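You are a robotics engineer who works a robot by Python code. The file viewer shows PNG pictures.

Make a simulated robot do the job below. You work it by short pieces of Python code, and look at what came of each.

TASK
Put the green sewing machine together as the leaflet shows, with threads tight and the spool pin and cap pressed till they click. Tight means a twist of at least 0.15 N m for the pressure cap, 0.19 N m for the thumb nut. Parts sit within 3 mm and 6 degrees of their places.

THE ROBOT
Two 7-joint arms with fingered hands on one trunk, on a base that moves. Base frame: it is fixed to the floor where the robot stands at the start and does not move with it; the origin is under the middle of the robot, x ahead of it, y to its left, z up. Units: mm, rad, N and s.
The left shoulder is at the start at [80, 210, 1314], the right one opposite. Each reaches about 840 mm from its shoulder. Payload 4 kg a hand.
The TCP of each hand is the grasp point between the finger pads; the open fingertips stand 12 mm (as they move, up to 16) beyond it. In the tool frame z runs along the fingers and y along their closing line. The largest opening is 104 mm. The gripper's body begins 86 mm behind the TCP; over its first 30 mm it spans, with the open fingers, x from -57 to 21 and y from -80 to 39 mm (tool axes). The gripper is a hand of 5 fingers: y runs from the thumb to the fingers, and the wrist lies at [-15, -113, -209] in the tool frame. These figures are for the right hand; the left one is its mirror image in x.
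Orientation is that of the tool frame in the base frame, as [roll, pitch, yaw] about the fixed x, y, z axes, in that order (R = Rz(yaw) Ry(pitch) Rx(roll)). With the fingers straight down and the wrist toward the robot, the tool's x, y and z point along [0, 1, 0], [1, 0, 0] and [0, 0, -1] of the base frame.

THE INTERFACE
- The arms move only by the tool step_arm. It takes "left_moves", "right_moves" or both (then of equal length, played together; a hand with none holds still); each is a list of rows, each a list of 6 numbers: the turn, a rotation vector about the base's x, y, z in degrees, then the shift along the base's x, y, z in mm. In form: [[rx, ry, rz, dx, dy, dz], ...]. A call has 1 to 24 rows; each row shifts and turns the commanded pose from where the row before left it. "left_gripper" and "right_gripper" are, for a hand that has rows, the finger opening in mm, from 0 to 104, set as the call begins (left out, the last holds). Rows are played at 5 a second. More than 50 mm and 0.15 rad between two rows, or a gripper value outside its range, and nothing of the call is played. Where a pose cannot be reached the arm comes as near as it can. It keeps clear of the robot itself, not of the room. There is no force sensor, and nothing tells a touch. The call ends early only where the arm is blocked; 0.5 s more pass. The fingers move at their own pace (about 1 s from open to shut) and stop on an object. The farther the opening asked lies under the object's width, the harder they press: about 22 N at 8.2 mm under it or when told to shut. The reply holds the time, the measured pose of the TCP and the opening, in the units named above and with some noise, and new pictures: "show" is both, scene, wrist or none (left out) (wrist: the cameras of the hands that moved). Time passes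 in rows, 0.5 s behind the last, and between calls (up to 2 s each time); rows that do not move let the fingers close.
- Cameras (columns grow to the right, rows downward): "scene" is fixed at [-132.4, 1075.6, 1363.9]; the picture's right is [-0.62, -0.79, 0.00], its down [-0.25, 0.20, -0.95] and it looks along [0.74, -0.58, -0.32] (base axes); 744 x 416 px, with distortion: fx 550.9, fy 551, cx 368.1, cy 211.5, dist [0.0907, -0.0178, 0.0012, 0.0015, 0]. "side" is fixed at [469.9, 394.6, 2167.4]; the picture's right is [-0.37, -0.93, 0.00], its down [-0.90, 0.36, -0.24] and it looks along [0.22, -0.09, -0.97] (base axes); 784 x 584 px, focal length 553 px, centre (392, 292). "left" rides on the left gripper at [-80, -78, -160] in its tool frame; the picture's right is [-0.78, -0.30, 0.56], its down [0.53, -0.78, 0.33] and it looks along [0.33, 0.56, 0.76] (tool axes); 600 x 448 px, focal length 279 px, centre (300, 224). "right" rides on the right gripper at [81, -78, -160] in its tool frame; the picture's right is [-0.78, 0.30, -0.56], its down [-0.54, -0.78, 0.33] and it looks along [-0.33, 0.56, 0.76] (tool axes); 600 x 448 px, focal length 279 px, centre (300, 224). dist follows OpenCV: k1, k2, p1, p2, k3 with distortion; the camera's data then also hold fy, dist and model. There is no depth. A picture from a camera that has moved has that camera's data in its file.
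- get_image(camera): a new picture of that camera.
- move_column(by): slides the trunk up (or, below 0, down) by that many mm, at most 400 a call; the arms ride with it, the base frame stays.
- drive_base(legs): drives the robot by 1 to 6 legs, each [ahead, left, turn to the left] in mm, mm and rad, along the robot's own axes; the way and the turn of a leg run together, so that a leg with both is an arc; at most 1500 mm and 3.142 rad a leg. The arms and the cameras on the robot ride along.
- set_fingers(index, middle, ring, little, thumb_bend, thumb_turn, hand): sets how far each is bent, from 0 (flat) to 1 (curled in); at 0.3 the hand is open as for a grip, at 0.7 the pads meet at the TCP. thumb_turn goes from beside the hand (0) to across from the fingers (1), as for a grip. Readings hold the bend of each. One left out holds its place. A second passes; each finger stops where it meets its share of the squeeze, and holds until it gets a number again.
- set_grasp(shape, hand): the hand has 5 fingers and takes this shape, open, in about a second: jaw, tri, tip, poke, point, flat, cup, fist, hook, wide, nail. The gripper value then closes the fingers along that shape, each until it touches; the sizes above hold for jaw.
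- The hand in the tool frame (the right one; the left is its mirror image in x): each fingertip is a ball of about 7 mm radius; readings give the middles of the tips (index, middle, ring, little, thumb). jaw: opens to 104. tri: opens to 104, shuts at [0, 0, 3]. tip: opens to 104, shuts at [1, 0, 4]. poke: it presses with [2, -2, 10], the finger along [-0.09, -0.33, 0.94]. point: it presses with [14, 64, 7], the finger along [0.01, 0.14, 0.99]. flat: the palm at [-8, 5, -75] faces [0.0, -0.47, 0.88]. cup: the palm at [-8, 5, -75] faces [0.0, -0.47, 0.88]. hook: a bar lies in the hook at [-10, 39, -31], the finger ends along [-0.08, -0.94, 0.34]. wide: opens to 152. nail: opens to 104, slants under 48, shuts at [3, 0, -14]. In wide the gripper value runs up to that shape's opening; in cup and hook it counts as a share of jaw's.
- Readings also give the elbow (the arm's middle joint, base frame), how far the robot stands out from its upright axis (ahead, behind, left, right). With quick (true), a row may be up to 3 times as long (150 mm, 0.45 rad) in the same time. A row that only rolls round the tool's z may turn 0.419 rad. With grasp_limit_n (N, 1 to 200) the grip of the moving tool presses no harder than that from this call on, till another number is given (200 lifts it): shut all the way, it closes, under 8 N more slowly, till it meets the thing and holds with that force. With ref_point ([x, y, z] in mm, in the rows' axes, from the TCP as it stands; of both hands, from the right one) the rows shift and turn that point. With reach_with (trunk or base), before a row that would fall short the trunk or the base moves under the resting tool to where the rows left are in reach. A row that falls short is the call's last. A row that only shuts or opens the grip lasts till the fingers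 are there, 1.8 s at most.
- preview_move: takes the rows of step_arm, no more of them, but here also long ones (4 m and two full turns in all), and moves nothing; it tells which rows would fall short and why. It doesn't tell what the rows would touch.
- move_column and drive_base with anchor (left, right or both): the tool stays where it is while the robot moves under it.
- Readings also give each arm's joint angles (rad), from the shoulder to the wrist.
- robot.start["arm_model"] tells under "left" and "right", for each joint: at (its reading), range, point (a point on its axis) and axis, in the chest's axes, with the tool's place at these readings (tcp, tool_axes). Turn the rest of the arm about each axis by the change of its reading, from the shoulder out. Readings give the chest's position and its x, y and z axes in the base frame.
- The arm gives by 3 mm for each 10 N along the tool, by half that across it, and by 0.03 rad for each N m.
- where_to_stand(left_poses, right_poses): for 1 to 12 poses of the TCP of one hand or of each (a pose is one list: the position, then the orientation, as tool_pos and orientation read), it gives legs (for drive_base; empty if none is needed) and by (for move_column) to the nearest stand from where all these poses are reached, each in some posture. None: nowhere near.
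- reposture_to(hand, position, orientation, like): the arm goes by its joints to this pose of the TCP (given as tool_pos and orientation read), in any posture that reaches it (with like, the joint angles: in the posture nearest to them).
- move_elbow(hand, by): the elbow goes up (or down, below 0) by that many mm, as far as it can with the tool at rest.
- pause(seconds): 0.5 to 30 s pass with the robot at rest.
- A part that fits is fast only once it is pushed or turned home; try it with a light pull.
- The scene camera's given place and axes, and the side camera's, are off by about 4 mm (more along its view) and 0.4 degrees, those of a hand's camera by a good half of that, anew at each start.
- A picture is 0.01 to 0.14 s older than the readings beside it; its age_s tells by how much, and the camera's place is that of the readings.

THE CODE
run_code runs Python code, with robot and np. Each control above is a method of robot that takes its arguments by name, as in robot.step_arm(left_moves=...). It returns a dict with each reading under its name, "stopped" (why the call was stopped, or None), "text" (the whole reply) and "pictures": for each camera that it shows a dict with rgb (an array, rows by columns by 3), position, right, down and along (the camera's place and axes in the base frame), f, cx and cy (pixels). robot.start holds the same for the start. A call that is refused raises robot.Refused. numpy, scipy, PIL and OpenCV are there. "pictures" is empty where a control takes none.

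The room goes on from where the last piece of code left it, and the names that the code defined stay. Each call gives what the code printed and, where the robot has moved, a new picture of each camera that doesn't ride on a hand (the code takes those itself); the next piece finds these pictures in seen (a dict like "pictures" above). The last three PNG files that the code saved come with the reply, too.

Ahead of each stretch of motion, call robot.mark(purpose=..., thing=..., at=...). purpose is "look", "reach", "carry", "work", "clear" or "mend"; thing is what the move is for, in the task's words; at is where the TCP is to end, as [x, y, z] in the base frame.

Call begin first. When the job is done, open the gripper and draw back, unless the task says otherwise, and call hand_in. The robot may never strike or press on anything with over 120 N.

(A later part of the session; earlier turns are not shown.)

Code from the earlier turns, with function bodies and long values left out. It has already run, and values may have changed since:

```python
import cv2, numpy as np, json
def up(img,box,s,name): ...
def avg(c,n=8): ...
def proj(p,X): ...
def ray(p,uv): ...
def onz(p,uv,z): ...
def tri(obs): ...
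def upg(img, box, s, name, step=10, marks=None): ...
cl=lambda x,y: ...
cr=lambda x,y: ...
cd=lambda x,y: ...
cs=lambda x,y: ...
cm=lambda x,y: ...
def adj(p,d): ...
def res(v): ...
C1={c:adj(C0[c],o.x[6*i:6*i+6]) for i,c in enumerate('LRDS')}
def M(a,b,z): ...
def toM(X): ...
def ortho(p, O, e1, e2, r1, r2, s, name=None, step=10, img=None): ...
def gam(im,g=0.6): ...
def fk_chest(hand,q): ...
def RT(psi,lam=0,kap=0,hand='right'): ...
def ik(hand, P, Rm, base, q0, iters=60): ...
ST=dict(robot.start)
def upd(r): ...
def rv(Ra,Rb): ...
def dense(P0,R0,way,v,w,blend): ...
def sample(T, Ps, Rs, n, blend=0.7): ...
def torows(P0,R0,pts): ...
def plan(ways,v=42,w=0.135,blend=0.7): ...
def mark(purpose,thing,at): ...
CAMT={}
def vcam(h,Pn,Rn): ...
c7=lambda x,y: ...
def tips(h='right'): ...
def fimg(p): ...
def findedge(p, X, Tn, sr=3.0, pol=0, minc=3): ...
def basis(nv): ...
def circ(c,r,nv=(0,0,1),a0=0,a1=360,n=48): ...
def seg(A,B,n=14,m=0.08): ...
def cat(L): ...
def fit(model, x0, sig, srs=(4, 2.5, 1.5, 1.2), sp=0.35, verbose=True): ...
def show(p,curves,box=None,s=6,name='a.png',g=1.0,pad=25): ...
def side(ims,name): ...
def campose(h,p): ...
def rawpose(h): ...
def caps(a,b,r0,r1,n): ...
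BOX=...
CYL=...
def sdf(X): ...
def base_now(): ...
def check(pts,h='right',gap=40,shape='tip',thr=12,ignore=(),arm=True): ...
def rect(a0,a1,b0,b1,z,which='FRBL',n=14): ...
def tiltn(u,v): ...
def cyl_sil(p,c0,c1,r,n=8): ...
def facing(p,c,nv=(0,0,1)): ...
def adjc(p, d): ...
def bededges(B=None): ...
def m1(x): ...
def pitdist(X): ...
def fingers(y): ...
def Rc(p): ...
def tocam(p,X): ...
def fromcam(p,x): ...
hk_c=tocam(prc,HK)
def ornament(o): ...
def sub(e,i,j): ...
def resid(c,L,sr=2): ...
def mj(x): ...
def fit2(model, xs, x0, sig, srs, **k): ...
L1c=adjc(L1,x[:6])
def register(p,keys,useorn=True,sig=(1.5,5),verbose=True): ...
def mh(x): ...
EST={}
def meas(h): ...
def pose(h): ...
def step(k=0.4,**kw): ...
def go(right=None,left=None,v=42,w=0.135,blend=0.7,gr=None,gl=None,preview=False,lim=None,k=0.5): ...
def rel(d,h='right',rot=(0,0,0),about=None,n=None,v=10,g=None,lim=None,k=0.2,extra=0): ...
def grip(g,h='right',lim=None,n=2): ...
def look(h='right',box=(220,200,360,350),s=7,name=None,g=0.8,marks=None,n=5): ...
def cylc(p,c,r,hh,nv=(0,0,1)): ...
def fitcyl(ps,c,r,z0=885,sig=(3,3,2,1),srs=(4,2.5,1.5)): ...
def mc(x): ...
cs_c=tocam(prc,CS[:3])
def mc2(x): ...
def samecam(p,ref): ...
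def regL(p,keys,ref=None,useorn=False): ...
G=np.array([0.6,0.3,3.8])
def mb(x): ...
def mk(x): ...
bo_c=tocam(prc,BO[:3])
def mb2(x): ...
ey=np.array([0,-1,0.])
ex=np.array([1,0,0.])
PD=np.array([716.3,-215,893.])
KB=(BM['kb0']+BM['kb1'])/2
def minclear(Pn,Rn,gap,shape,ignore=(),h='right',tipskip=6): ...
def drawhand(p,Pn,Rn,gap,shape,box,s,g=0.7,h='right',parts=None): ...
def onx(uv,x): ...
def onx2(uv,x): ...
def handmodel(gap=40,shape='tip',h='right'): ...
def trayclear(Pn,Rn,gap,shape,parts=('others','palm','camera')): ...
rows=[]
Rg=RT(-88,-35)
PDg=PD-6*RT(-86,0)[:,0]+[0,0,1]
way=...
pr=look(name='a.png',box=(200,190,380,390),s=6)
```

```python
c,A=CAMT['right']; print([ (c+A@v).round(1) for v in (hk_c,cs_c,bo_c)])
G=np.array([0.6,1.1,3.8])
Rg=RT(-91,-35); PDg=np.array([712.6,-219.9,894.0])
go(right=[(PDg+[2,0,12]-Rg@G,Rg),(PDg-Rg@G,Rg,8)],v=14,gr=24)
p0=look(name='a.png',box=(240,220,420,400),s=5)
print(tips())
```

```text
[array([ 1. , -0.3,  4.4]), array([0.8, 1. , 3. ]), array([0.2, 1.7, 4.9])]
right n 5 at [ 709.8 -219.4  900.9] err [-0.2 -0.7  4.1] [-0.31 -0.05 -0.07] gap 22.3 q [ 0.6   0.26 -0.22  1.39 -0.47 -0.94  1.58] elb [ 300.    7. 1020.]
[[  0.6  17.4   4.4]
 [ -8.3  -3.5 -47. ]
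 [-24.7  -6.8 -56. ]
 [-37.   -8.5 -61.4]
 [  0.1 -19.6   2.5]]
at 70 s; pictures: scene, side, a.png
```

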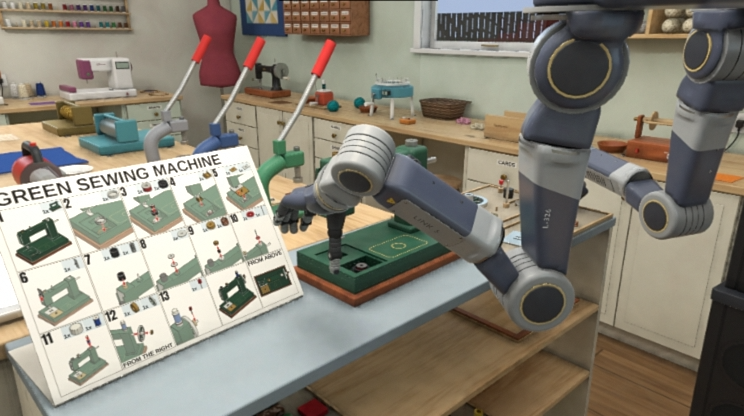

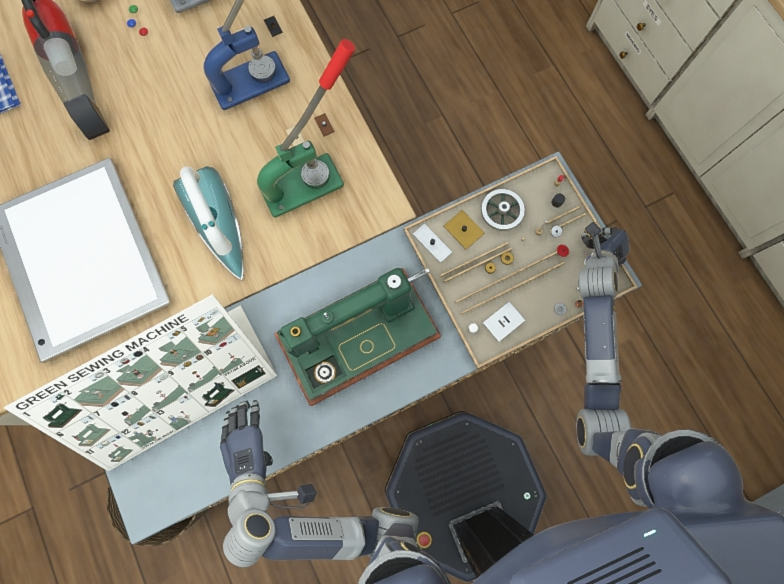

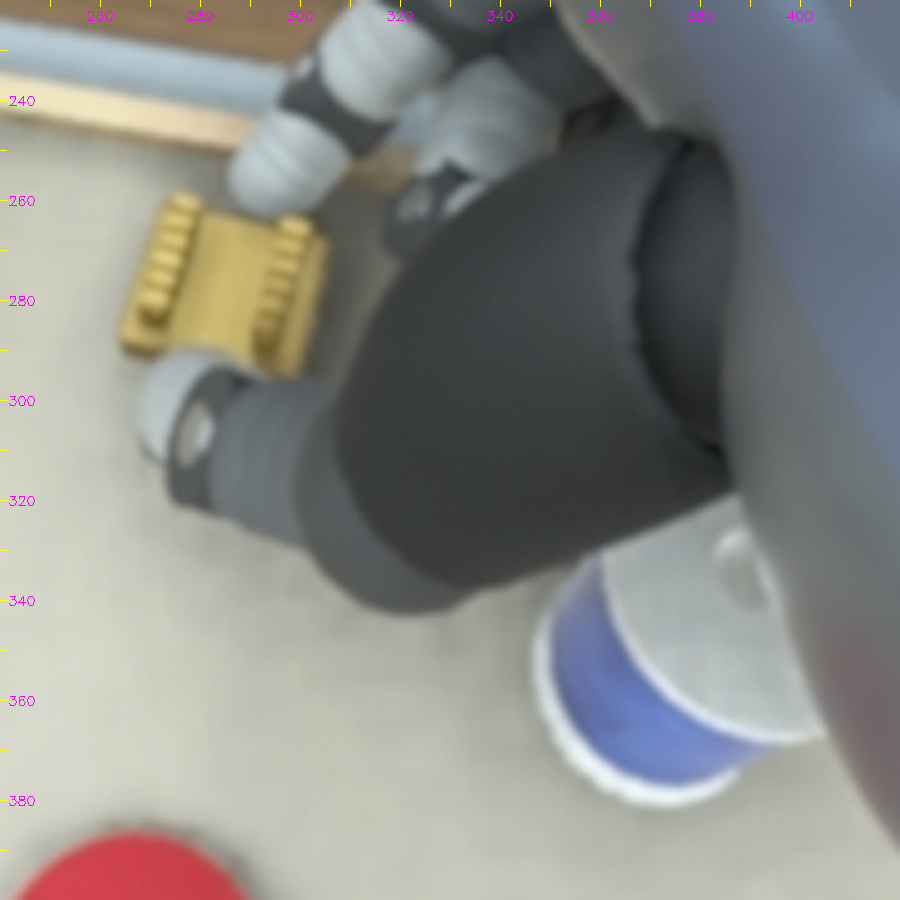

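```python
for i in range(2):
    upd(robot.pause(seconds=0.5)); print(meas('right')[0],rawpose('right')[0],pose('right')[0],tips()[[0,4]].ravel())
p0=look(n=10)
im=ortho(p0,np.array([0,0,891.5]),ey,ex,(190,255),(690,745),12,None,img=gam(p0['rgb'],0.8))
side([im,upg(gam(p0['rgb'],.8),(255,240,315,305),12,None)],'a.png')
print(onz(pr,(360,356),885))
```

```text
[ 709.756 -219.146  900.895] [ 709.7 -218.7  901. ] [ 709.857 -219.099  898.813] [  0.6  17.4   4.4   0.1 -19.6   2.5]
[ 710.552 -217.946  901.138] [ 710.1 -217.6  902. ] [ 709.857 -219.099  898.813] [  0.4  16.3   4.5   0.1 -19.6   2.5]
[ 657.443 -190.187  885.   ]
at 71 s; pictures: scene, side, a.png
```

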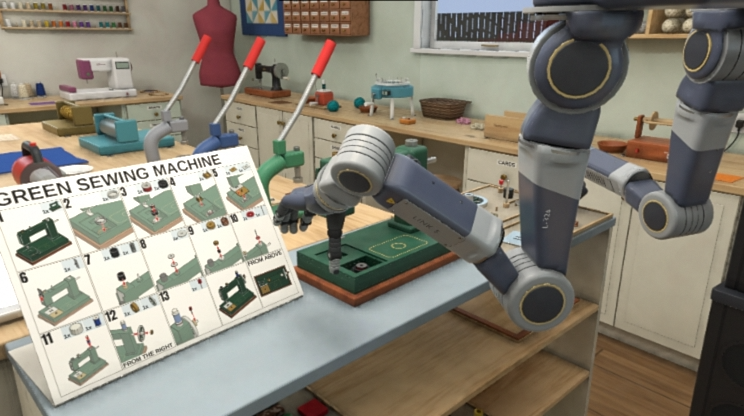

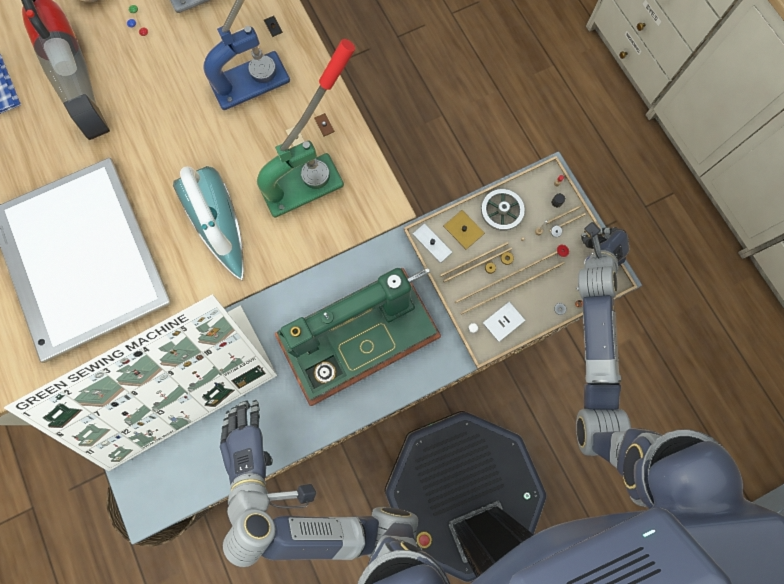

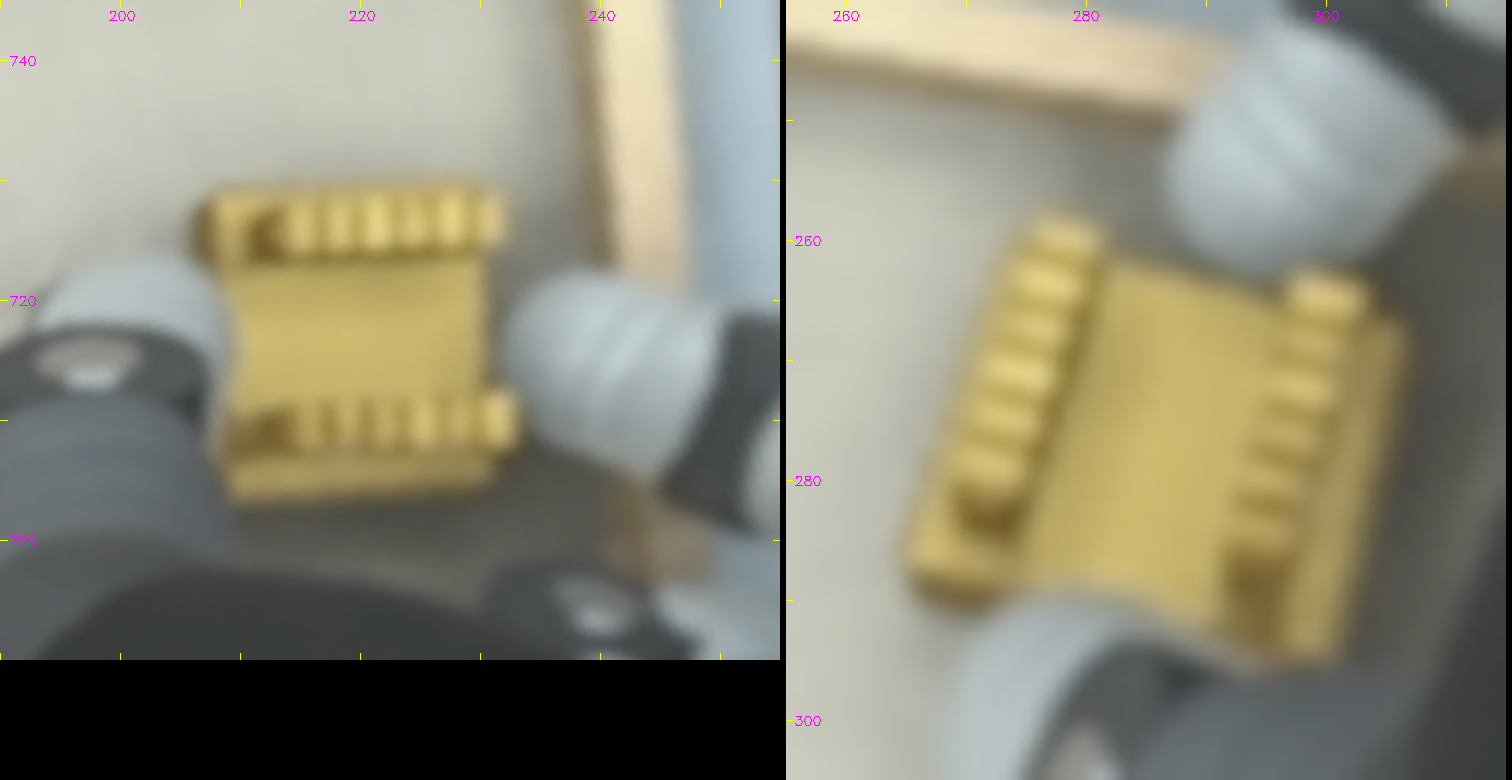

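```python
CAMN={h:(CAMT[h][0].copy(),CAMT[h][1].copy()) for h in CAMT}
def campose(h,p):
    c,A=CAMN[h]; U_,_,V_=np.linalg.svd(Rc(p.get('raw',p))); Rn=U_@V_@A.T
    return p.get('raw',p)['position']-Rn@c,Rn
CAMT['right']=(CAMN['right'][0]-np.array([2.2,0.9,1.3]),CAMN['right'][1]); G=np.array([0.5,0.2,4.0])
def recam(p,tool=None):
    q=dict(p); fimg(p); q['g']=p['g']; q['tool']=tool or p['tool']; q.update(vcam('right',*q['tool'])); return q
pm=recam(p0,meas('right')); ph=recam(pr)
for p in (ph,pm):
    f=facing(p,np.array([654,-188,885.]))
    x=fit(lambda x:[(p,circ([x[0],x[1],886.5],x[2],a0=f-85,a1=f+10,n=20),1)],[655,-188,14.5],[3,3,.2],srs=(5,3,1.5))
    y=fit(lambda x:[(p,circ([x[0],x[1],933.7],x[2],a0=f-70,a1=f+10,n=20),1)],[654,-187,14.5],[3,3,.2],srs=(5,3,1.5))
CYL['spool'][:2]=y[:2]
Pn,Rn=meas('right'); print(minclear(Pn,Rn,20,'tip',('dog','table'))); check([(Pn,Rn)],gap=20,thr=8,arm=False)
sd=samecam(avg('side',6),C1['D'])
side([show(pm,[circ([*x[:2],886.5],14.5),circ([*y[:2],933.7],14.5)],(300,260,450,400),5,None,g=.6),upg(gam(sd['rgb'],.7),(570,205,645,290),9,None)],'a.png')
```

```text
fit [ 655.3  -191.21   14.5 ] sd [0.32 0.25 0.2 ] n 6 med 0.85
fit [ 649.92 -185.83   14.54] sd [0.19 0.15 0.19] n 20 med 0.08
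fit [ 651.9  -188.25   14.5 ] sd [0.3  0.23 0.2 ] n 5 med 0.4
fit [ 652.18 -188.09   14.51] sd [0.31 0.3  0.2 ] n 7 med 0.76
(-0.5, 'others/spool')
clear 1 ikerr 0 {'index/dog': (np.float64(0.1), 0), 'thumb/dog': (np.float64(-4.9), 0), 'others/spool': (np.float64(-0.5), 0)} [ 0.6   0.26 -0.22  1.39 -0.47 -0.94  1.58]
at 71 s; pictures: a.png
```

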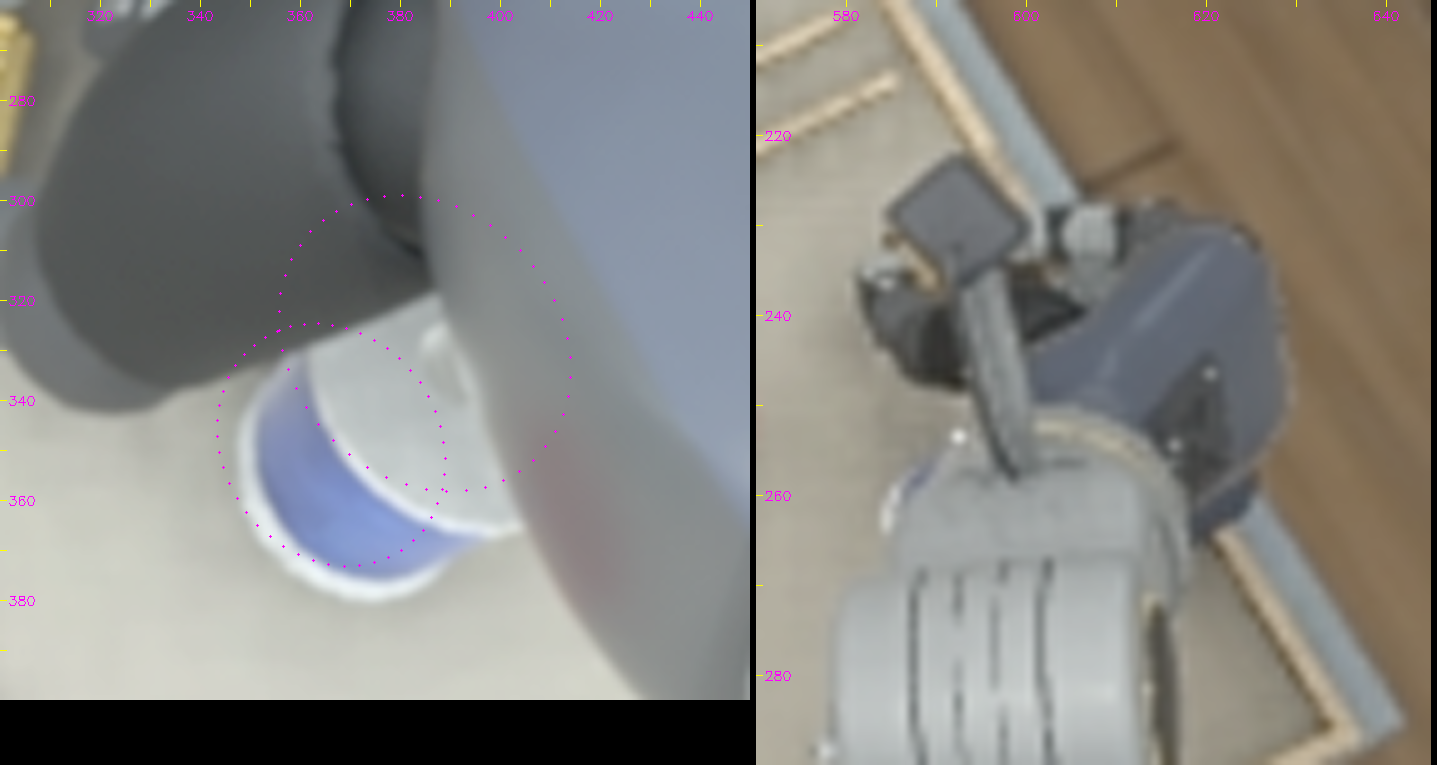

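```python
def gray(p): return cv2.cvtColor(gam(p['rgb'],.8),cv2.COLOR_RGB2GRAY)
side([upg(gam(ph['rgb'],.8),(0,100,420,448),2,None,20),upg(gam(pm['rgb'],.8),(0,100,420,448),2,None,20)],'a.png')
side([ortho(p,np.array([0,0,889.]),ey,ex,(90,270),(660,900),4,img=gam(p['rgb'],0.8)) for p in (ph,pm)],'b.png')
```

```text
at 71 s; pictures: a.png, b.png
```

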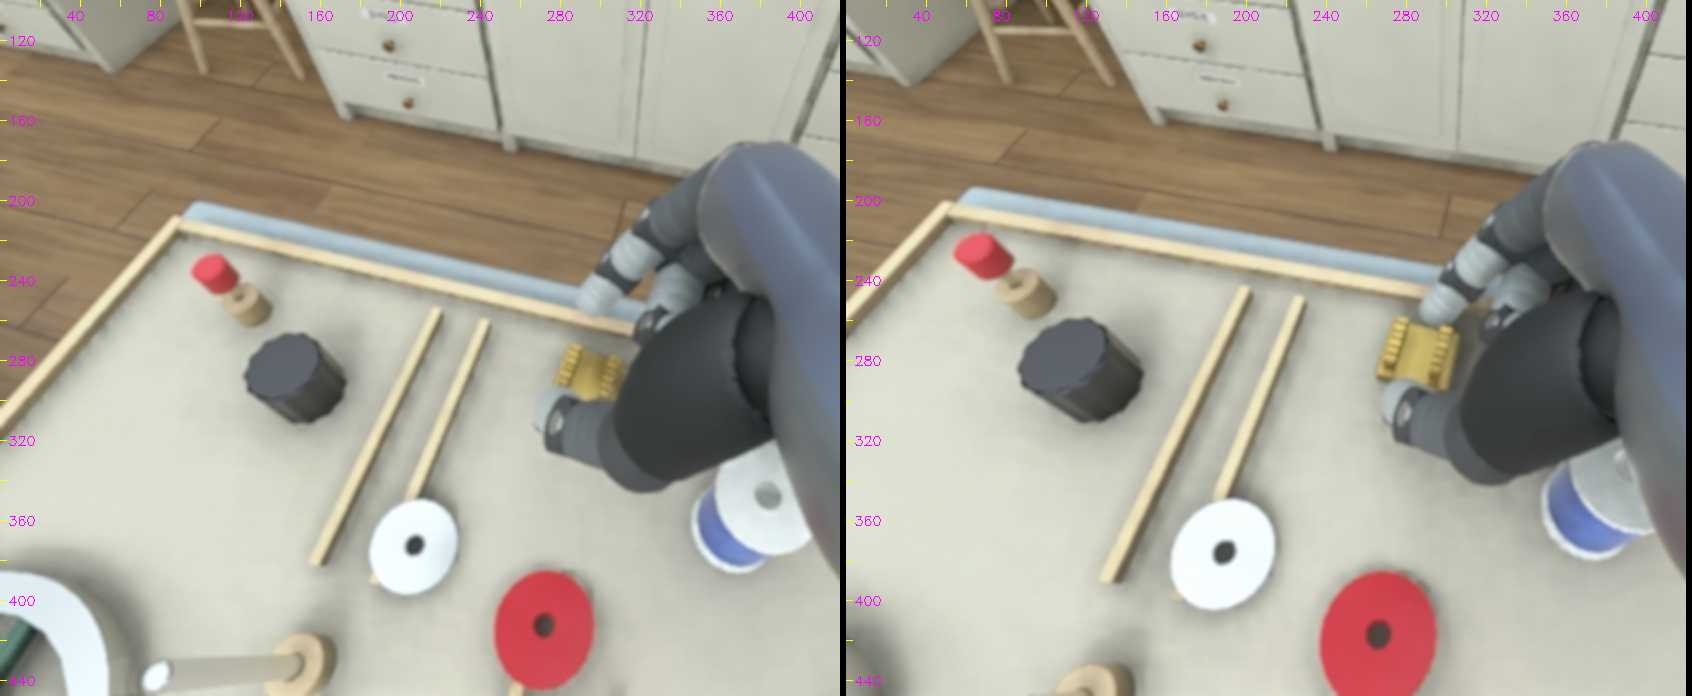

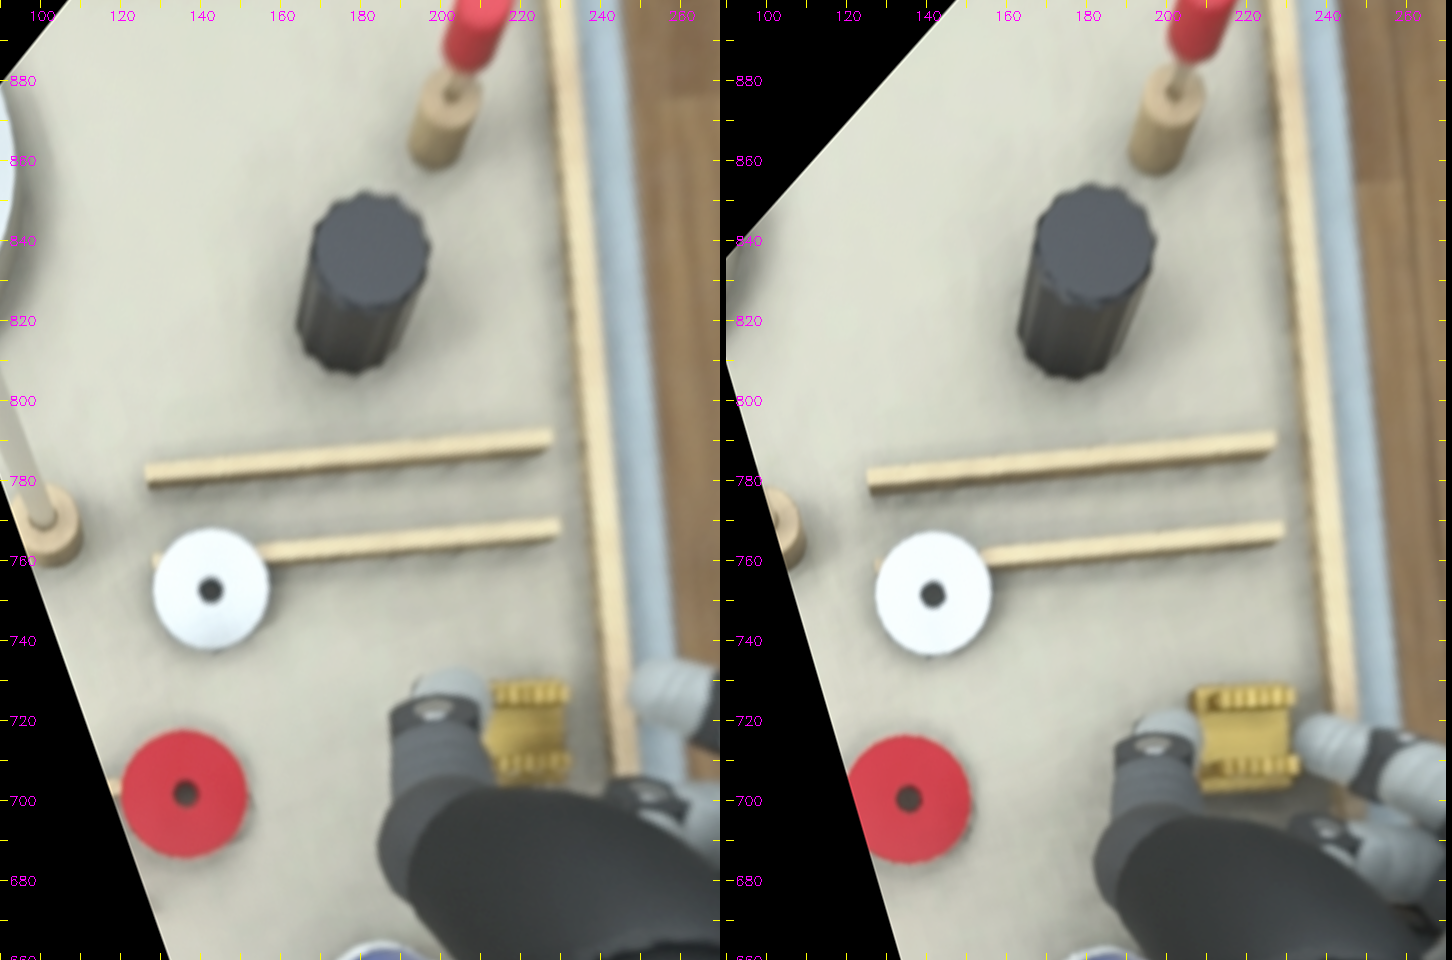

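```python
EST['right']=(np.array([710.0,-218.7,897.0]),EST['right'][1])
Rg=RT(-87,-38); PDg=np.array([716.8,-217.6,896.3])
mark('reach','feed dog',PDg-Rg@G)
go(right=[(PDg+[-2,0,1.5]-Rg@G,RT(-89,-36)),(PDg-Rg@G,Rg)],v=4,k=0)
grip(0,lim=8,n=4)
p0=look(n=8)
im=ortho(p0,np.array([0,0,891.5]),ey,ex,(190,255),(690,745),12,None,img=gam(p0['rgb'],0.8))
side([im,upg(gam(p0['rgb'],.8),(255,240,325,310),11,None)],'a.png'); print(tips())
```

```text
right n 4 at [ 711.5 -217.6  901.9] err [-2.4 -0.   2.8] [-0.2   0.02 -0.28] gap 24.0 q [ 0.64  0.23 -0.22  1.41 -0.39 -0.84  1.49] elb [ 294.   11. 1017.]
gap 12.7 tips [2.1, 9.5, 3.1] [1.1, -11.1, 2.3] dev [-1.6 -3.   4.2]
[[  2.1   9.5   3.1]
 [ -8.3  -3.2 -56.1]
 [-25.3  -5.8 -62.8]
 [-35.9  -7.4 -69.4]
 [  1.1 -11.1   2.3]]
at 74 s; pictures: scene, side, a.png
```

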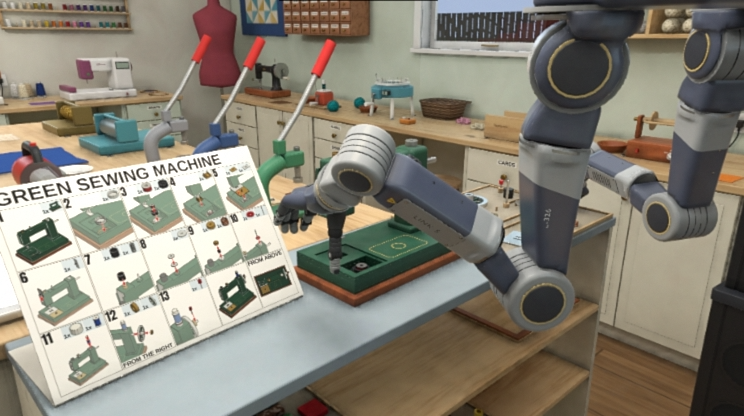

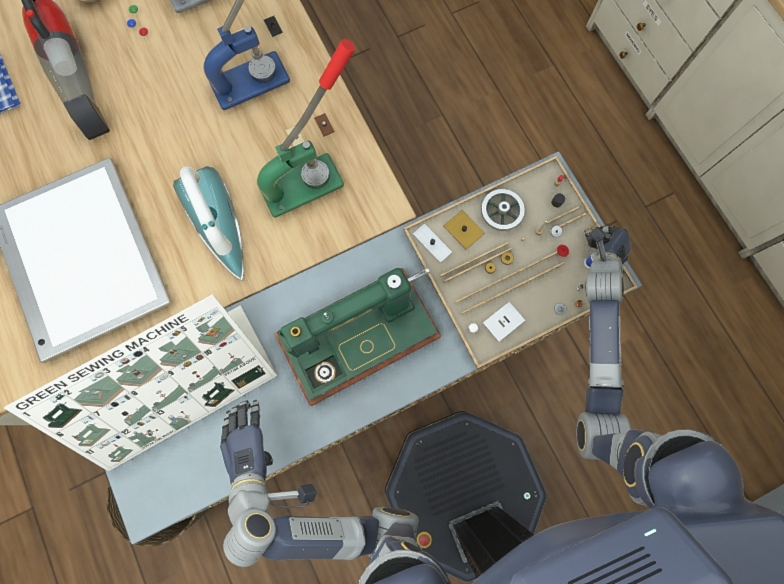

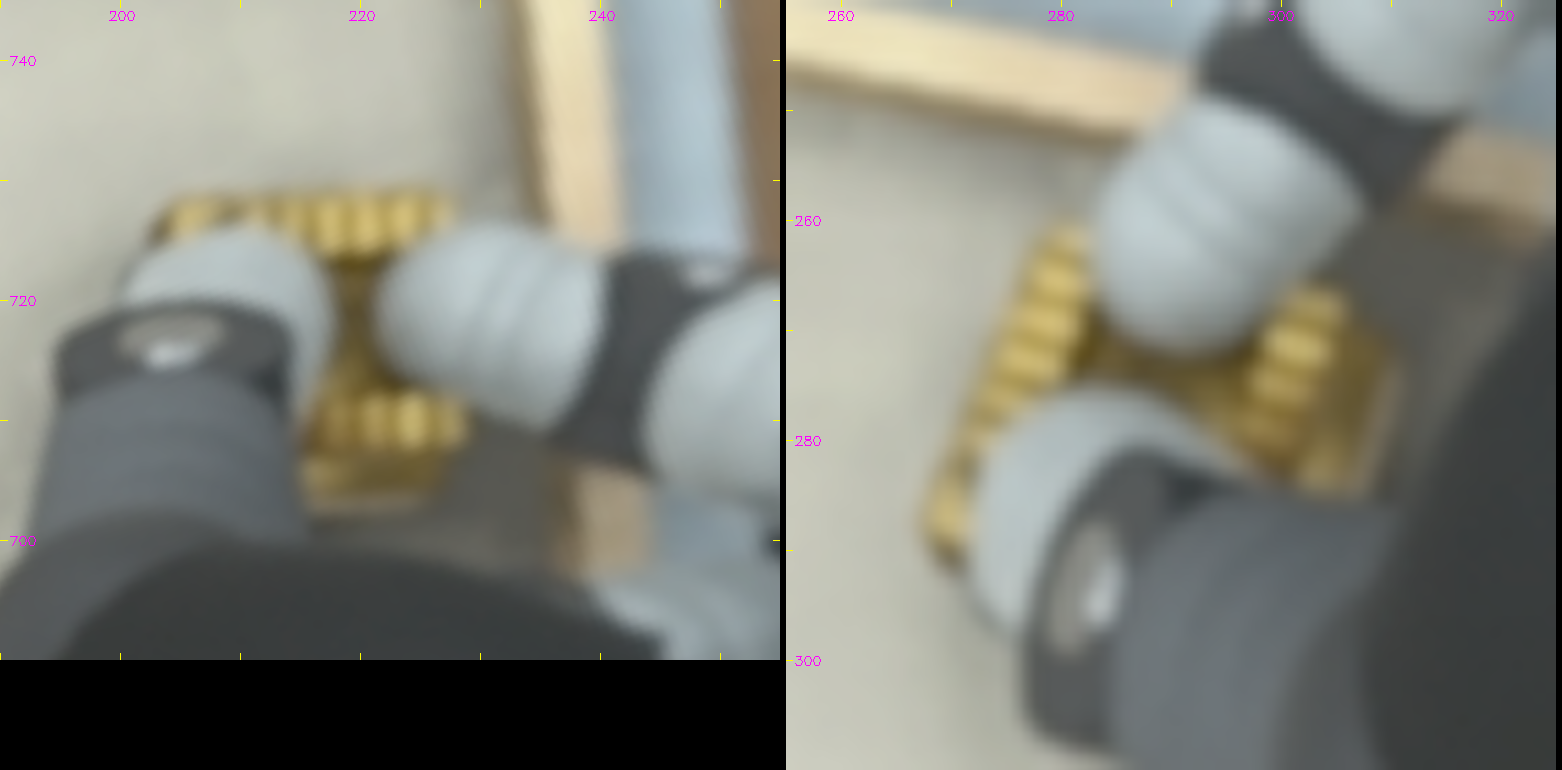

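```python
_hm_src=None
def handmodel(gap=40,shape='tip',h='right'):
    y=gap/2+7.5; P_={}; pip=(7,min(27+0.5*y,54),-31); dip=(3,min(y+9,58),-11)
    P_['index']=caps((13,26,-68),pip,11.5,10,5)+caps(pip,dip,10,8.5,4)+caps(dip,(0.5,y,4),8.5,7.5,4)
    ip=(2,-min(y+11,62),-17); mp=(5,-38-0.3*y,-52)
    P_['thumb']=caps((8,-42,-95),mp,19,15,4)+caps(mp,ip,12,10,5)+caps(ip,(0,-y,3.5),10,8.5,4)
    L=[]
    for K,PI,DI,TI,xo in (((-6.5,29,-66),(-7,29,-26),(-8,5,-29),(-8,-4,-47),(-11,4)),((-26,26,-69),(-26,25,-29),(-25,2,-35),(-25,-7,-55),(-28,0)),((-46,19,-75),(-46,23,-32),(-40,0,-41),(-36,-8,-62),(-43,-17))):
        yy=59 if shape=='open' else y
        if shape in('tip','nail') or (shape=='tri' and K[0]<-10): L+=caps(K,PI,11.5,11.5,7)+caps(PI,DI,11.5,9.5,4)+caps(DI,TI,9.5,7,3)
        else:
            PI=((K[0]+xo[0])/2,min(27+0.5*yy,54),-33+xo[1]*0.6); L+=caps(K,PI,11.5,10,6)+caps(PI,(xo[0],yy,xo[1]),10,7.5,5)
    P_['others']=L
    P_['palm']=sum([caps((x,y0,z0),(x*0.6-6,-50,-118),15,23,7) for x,y0,z0 in ((9,18,-75),(-17,20,-74),(-43,12,-80))],[])
    P_['wrist']=caps((-15,-62,-140),(-15,-113,-209),38,50,4)
    c,A=CAMN['right']; P_['camera']=[np.r_[c-8*A[:,2],22]]+caps((20,-85,-175),c-15*A[:,2],10,10,4)
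    out={k:np.array(v) for k,v in P_.items()}
    if h=='left':
        for v in out.values(): v[:,0]*=-1
    return out
CYL['spool'][:2]=[649.5,-185.5]
for d in (0,10,15,20):
    for o in (4,):
        print(d,o,[(lam,min(minclear(M(53,KB-o,z)-RT(96.75+d,lam)@G,RT(96.75+d,lam),18,'tip') for z in (939,936))) for lam in (55,60,64,68)])
    print('    pick',[(lam,minclear(np.array([716.6,-214,896])-RT(3+d,lam)@G,RT(3+d,lam),33,'tip',('dog',))) for lam in (0,10,20)])
for nm,a,b in [('head FR low',(423,81),(354,213)),('rail FL low',(378,125),(334,220))]:
    X,e=tri([(L1c,a),(C1['S'],b)]); print(nm,toM(X),e)
```

```text
0 4 [(55, (-9.5, 'others/head')), (60, (-5.6, 'others/head')), (64, (-1.9, 'others/head')), (68, (0.9, 'others/head'))]
    pick [(0, (11.2, 'thumb/spool')), (10, (5.2, 'thumb/spool')), (20, (-0.2, 'thumb/spool'))]
10 4 [(55, (-7.5, 'others/head')), (60, (-3.8, 'others/head')), (64, (-0.6, 'others/head')), (68, (1.8, 'index/bed'))]
    pick [(0, (16.4, 'thumb/spool')), (10, (8.4, 'thumb/spool')), (20, (0.7, 'thumb/spool'))]
15 4 [(55, (-7.3, 'others/head')), (60, (-2.7, 'others/head')), (64, (-0.0, 'others/head')), (68, (1.8, 'index/bed'))]
    pick [(0, (19.5, 'thumb/spool')), (10, (10.9, 'thumb/spool')), (20, (2.3, 'thumb/spool'))]
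20 4 [(55, (-6.7, 'others/head')), (60, (-2.0, 'others/head')), (64, (0.6, 'others/head')), (68, (1.8, 'index/bed'))]
    pick [(0, (22.8, 'thumb/spool')), (10, (13.8, 'thumb/spool')), (20, (4.6, 'thumb/spool'))]
head FR low [  75.06    82.668 1014.183] [[-0.2, -0.1], [0.0, 0.1]]
rail FL low [  19.765   78.397 1014.909] [[-0.1, -0.1], [-0.0, 0.1]]
at 74 s; pictures: none, as the robot has not moved
```

```python
BOX['head']=(28,77,80,125,1014,1121); BOX['rails']=(20,28,78.5,126,1014,1105)
P0,R0_=pose('right'); Rg=RT(13,3); PDg=np.array([716.5,-218.0,896.0])
way=[(P0+[6,0,28],RT(-85,-30),14),(PDg+[8,0,55]-RT(-40,-10)@G,RT(-40,-10)),(PDg+[0,0,25]-Rg@G,Rg)]
check(plan({'right':way})['right'],gap=33,thr=12,ignore=('table','dog'))
mark('mend','feed dog',way[-1][0]); go(right=way,gr=34)
p0=look(n=8)
im=ortho(p0,np.array([0,0,890.5]),ey,ex,(185,255),(685,750),11,None,img=gam(p0['rgb'],0.8))
side([im,upg(gam(p0['rgb'],.8),(220,230,330,330),7,None)],'a.png'); print(tips())
```

```text
clear 17 ikerr 0.0 {'others/spool': (np.float64(5.9), 0), 'palm/spool': (np.float64(11.9), 0)} [ 0.94  0.67 -0.44  1.1   0.7  -1.23 -0.83]
right n 17 at [ 715.8 -219.4  924.3] err [-0.6 -1.1 -0.8] [ 0.02  0.25 -0.25] gap 35.2 q [ 0.95  0.68 -0.46  1.12  0.7  -1.24 -0.81] elb [ 351. -105. 1068.]
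[[ -0.1  23.8   3.7]
 [ -7.2  -4.  -48.7]
 [-25.2  -7.5 -55.1]
 [-36.2  -7.8 -61.8]
 [  0.5 -24.9   3.1]]
at 78 s; pictures: scene, side, a.png
```

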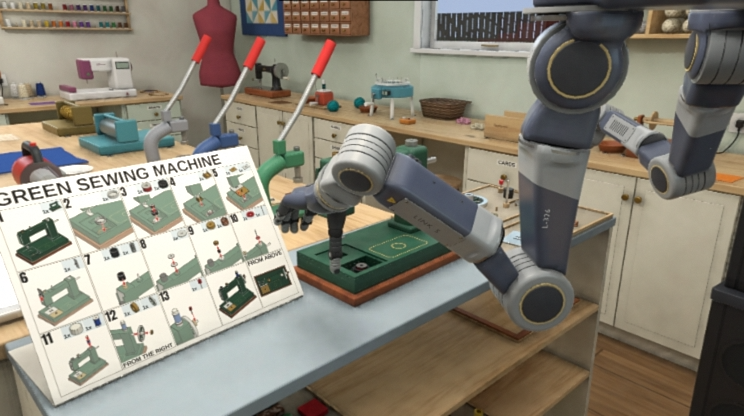

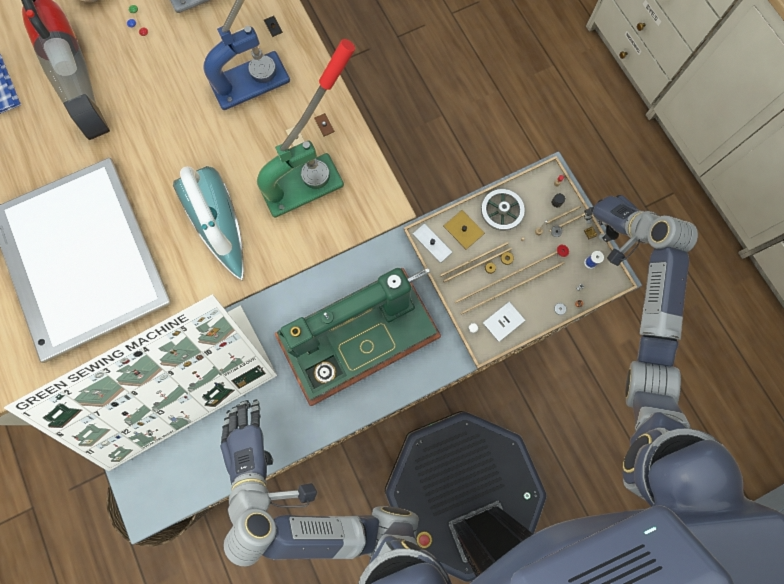

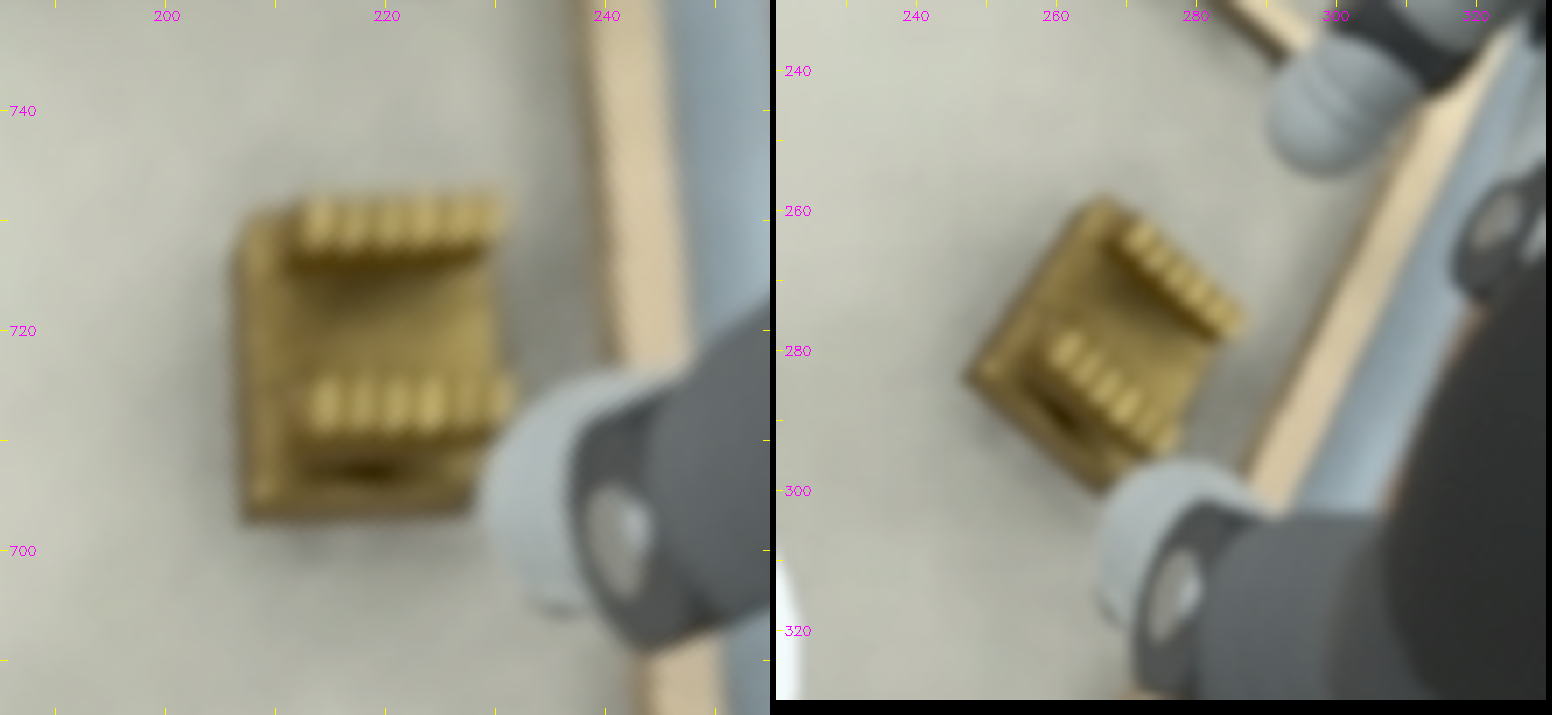

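```python
Rg=RT(8,3); PDg=np.array([717.7,-218.6,895.3])
mark('reach','feed dog',PDg-Rg@G)
go(right=[(PDg-Rg@G,Rg)],v=12,k=0.2)
grip(0,lim=8,n=4)
mark('carry','feed dog',PDg+[0,0,60])
go(right=[(PDg+[0,0,60]-Rg@G,Rg)],v=25)
p1=look(n=8); Pn,Rn=pose('right')
im=ortho(p1,np.array([0,0,950.5]),ey,ex,(185,255),(685,750),11,None,img=gam(p1['rgb'],0.8))
side([im,upg(gam(p1['rgb'],.8),(240,230,330,330),7,None)],'a.png'); print(tips())
```

```text
right n 4 at [ 717.4 -220.   900.6] err [-0.1 -1.1  1.3] [ 0.06  0.21 -0.  ] gap 35.3 q [ 0.94  0.64 -0.46  1.09  0.65 -1.15 -0.75] elb [ 345.  -92. 1060.]
gap 21.7 tips [0.6, 19.2, 4.1] [-0.1, -17.9, 2.8] dev [-0.1 -0.7  1.3]
right n 4 at [ 716.1 -218.1  960.5] err [-1.5  0.9  1.2] [ 0.05  0.29 -0.01] gap 21.1 q [ 0.94  0.69 -0.44  1.22  0.64 -1.31 -0.66] elb [ 350. -104. 1073.]
[[  0.2  16.8   3.8]
 [ -7.9  -1.9 -58.6]
 [-25.4  -4.9 -63.8]
 [-37.4  -6.2 -70.2]
 [ -0.3 -16.4   1.5]]
at 83 s; pictures: scene, side, a.png
```

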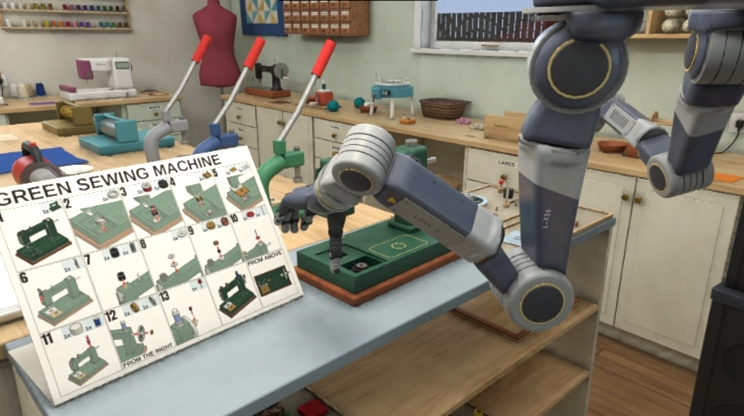

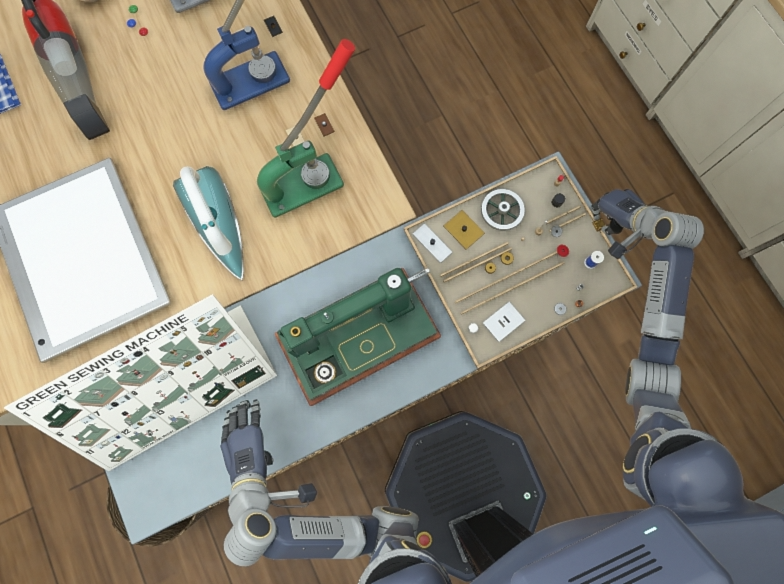

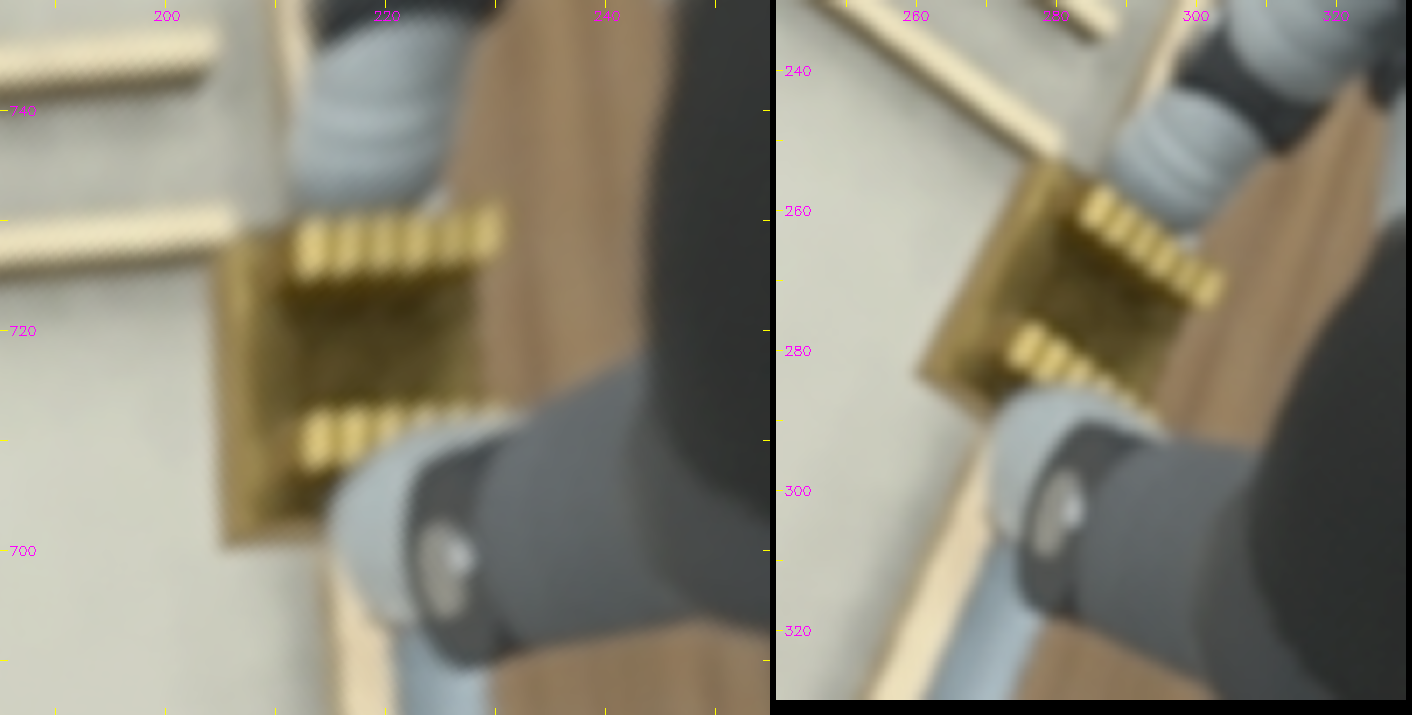

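```python
CYL.pop('dog'); Rp=RT(102,8); PS=M(118,36,941.3)
way=[(np.array([700,-150,1020.]),RT(20,3)),(np.array([580,200,1010.]),RT(75,8)),(PS+[-12,-20,32]-Rp@G,Rp),(PS+[0,0,5]-Rp@G,Rp,16)]
check(plan({'right':way})['right'],gap=20,thr=20,ignore=('table','bed')); go(right=way,preview=True)
for lam in (8,30,50,66): Rq=RT(107,lam); print(lam,minclear(PS-Rq@G,Rq,30,'tip'))
```

```text
clear 20 ikerr 0.0 {'others/arm': (np.float64(15.2), 17), 'palm/arm': (np.float64(2.8), 19), 'others/head': (np.float64(7.6), 19), 'wrist/arm': (np.float64(4.6), 19), 'wrist/pillar': (np.float64(7.2), 19), 'palm/head': (np.float64(14.8), 19), 'forearm/pillar': (np.float64(14.7), 19)} [-0.2   0.87 -0.86  1.04  1.06 -1.17 -0.97]
20 every row is in reach
right 
8 (-2.3, 'wrist/arm')
30 (23.3, 'index/bed')
50 (15.6, 'index/bed')
66 (8.1, 'index/bed')
at 83 s; pictures: scene, side
```

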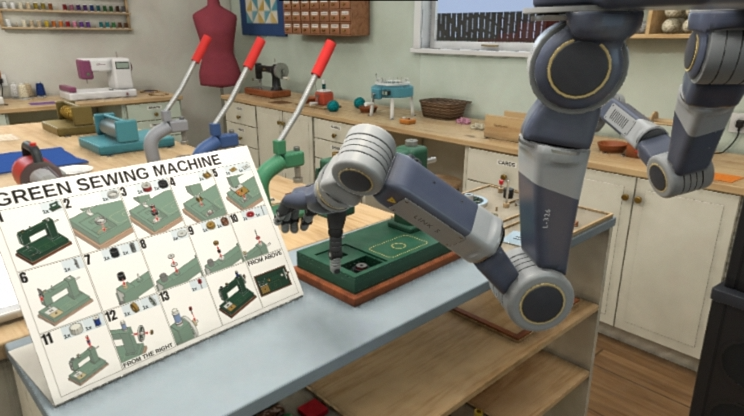

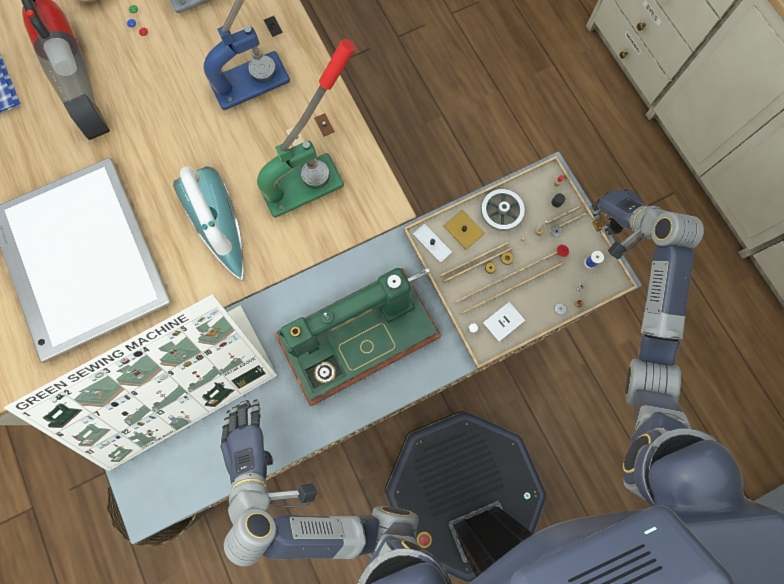

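```python
Rp=RT(102,15); PS=M(120,27,941.3)
way=[(np.array([700,-150,1020.]),RT(20,3)),(np.array([575,200,1010.]),RT(75,12)),(PS+[-14,-20,32]-Rp@G,Rp),(PS+[0,0,5]-Rp@G,Rp,16)]
check(plan({'right':way})['right'],gap=20,thr=20,ignore=('table','bed'))
mark('carry','feed dog',PS-Rp@G); go(right=way)
pr=look(n=6); pl=look('left')
side([upg(gam(pr['rgb'],.7),(240,230,330,330),7,None),upg(gam(pl['rgb'],.7),(490,70,600,170),7,None)],'a.png')
```

```text
clear 20 ikerr 0.0 {'others/head': (np.float64(19.1), 19)} [-0.13  0.79 -0.92  1.2   0.93 -1.1  -0.93]
right n 20 at [628.6 429.3 949.5] err [ 0.6  0.9 -0.8] [ 0.09  0.2  -0.08] gap 0.0 q [-0.14  0.79 -0.92  1.2   0.93 -1.1  -0.93] elb [ 461.   55. 1094.]
at 88 s; pictures: scene, side, a.png
```

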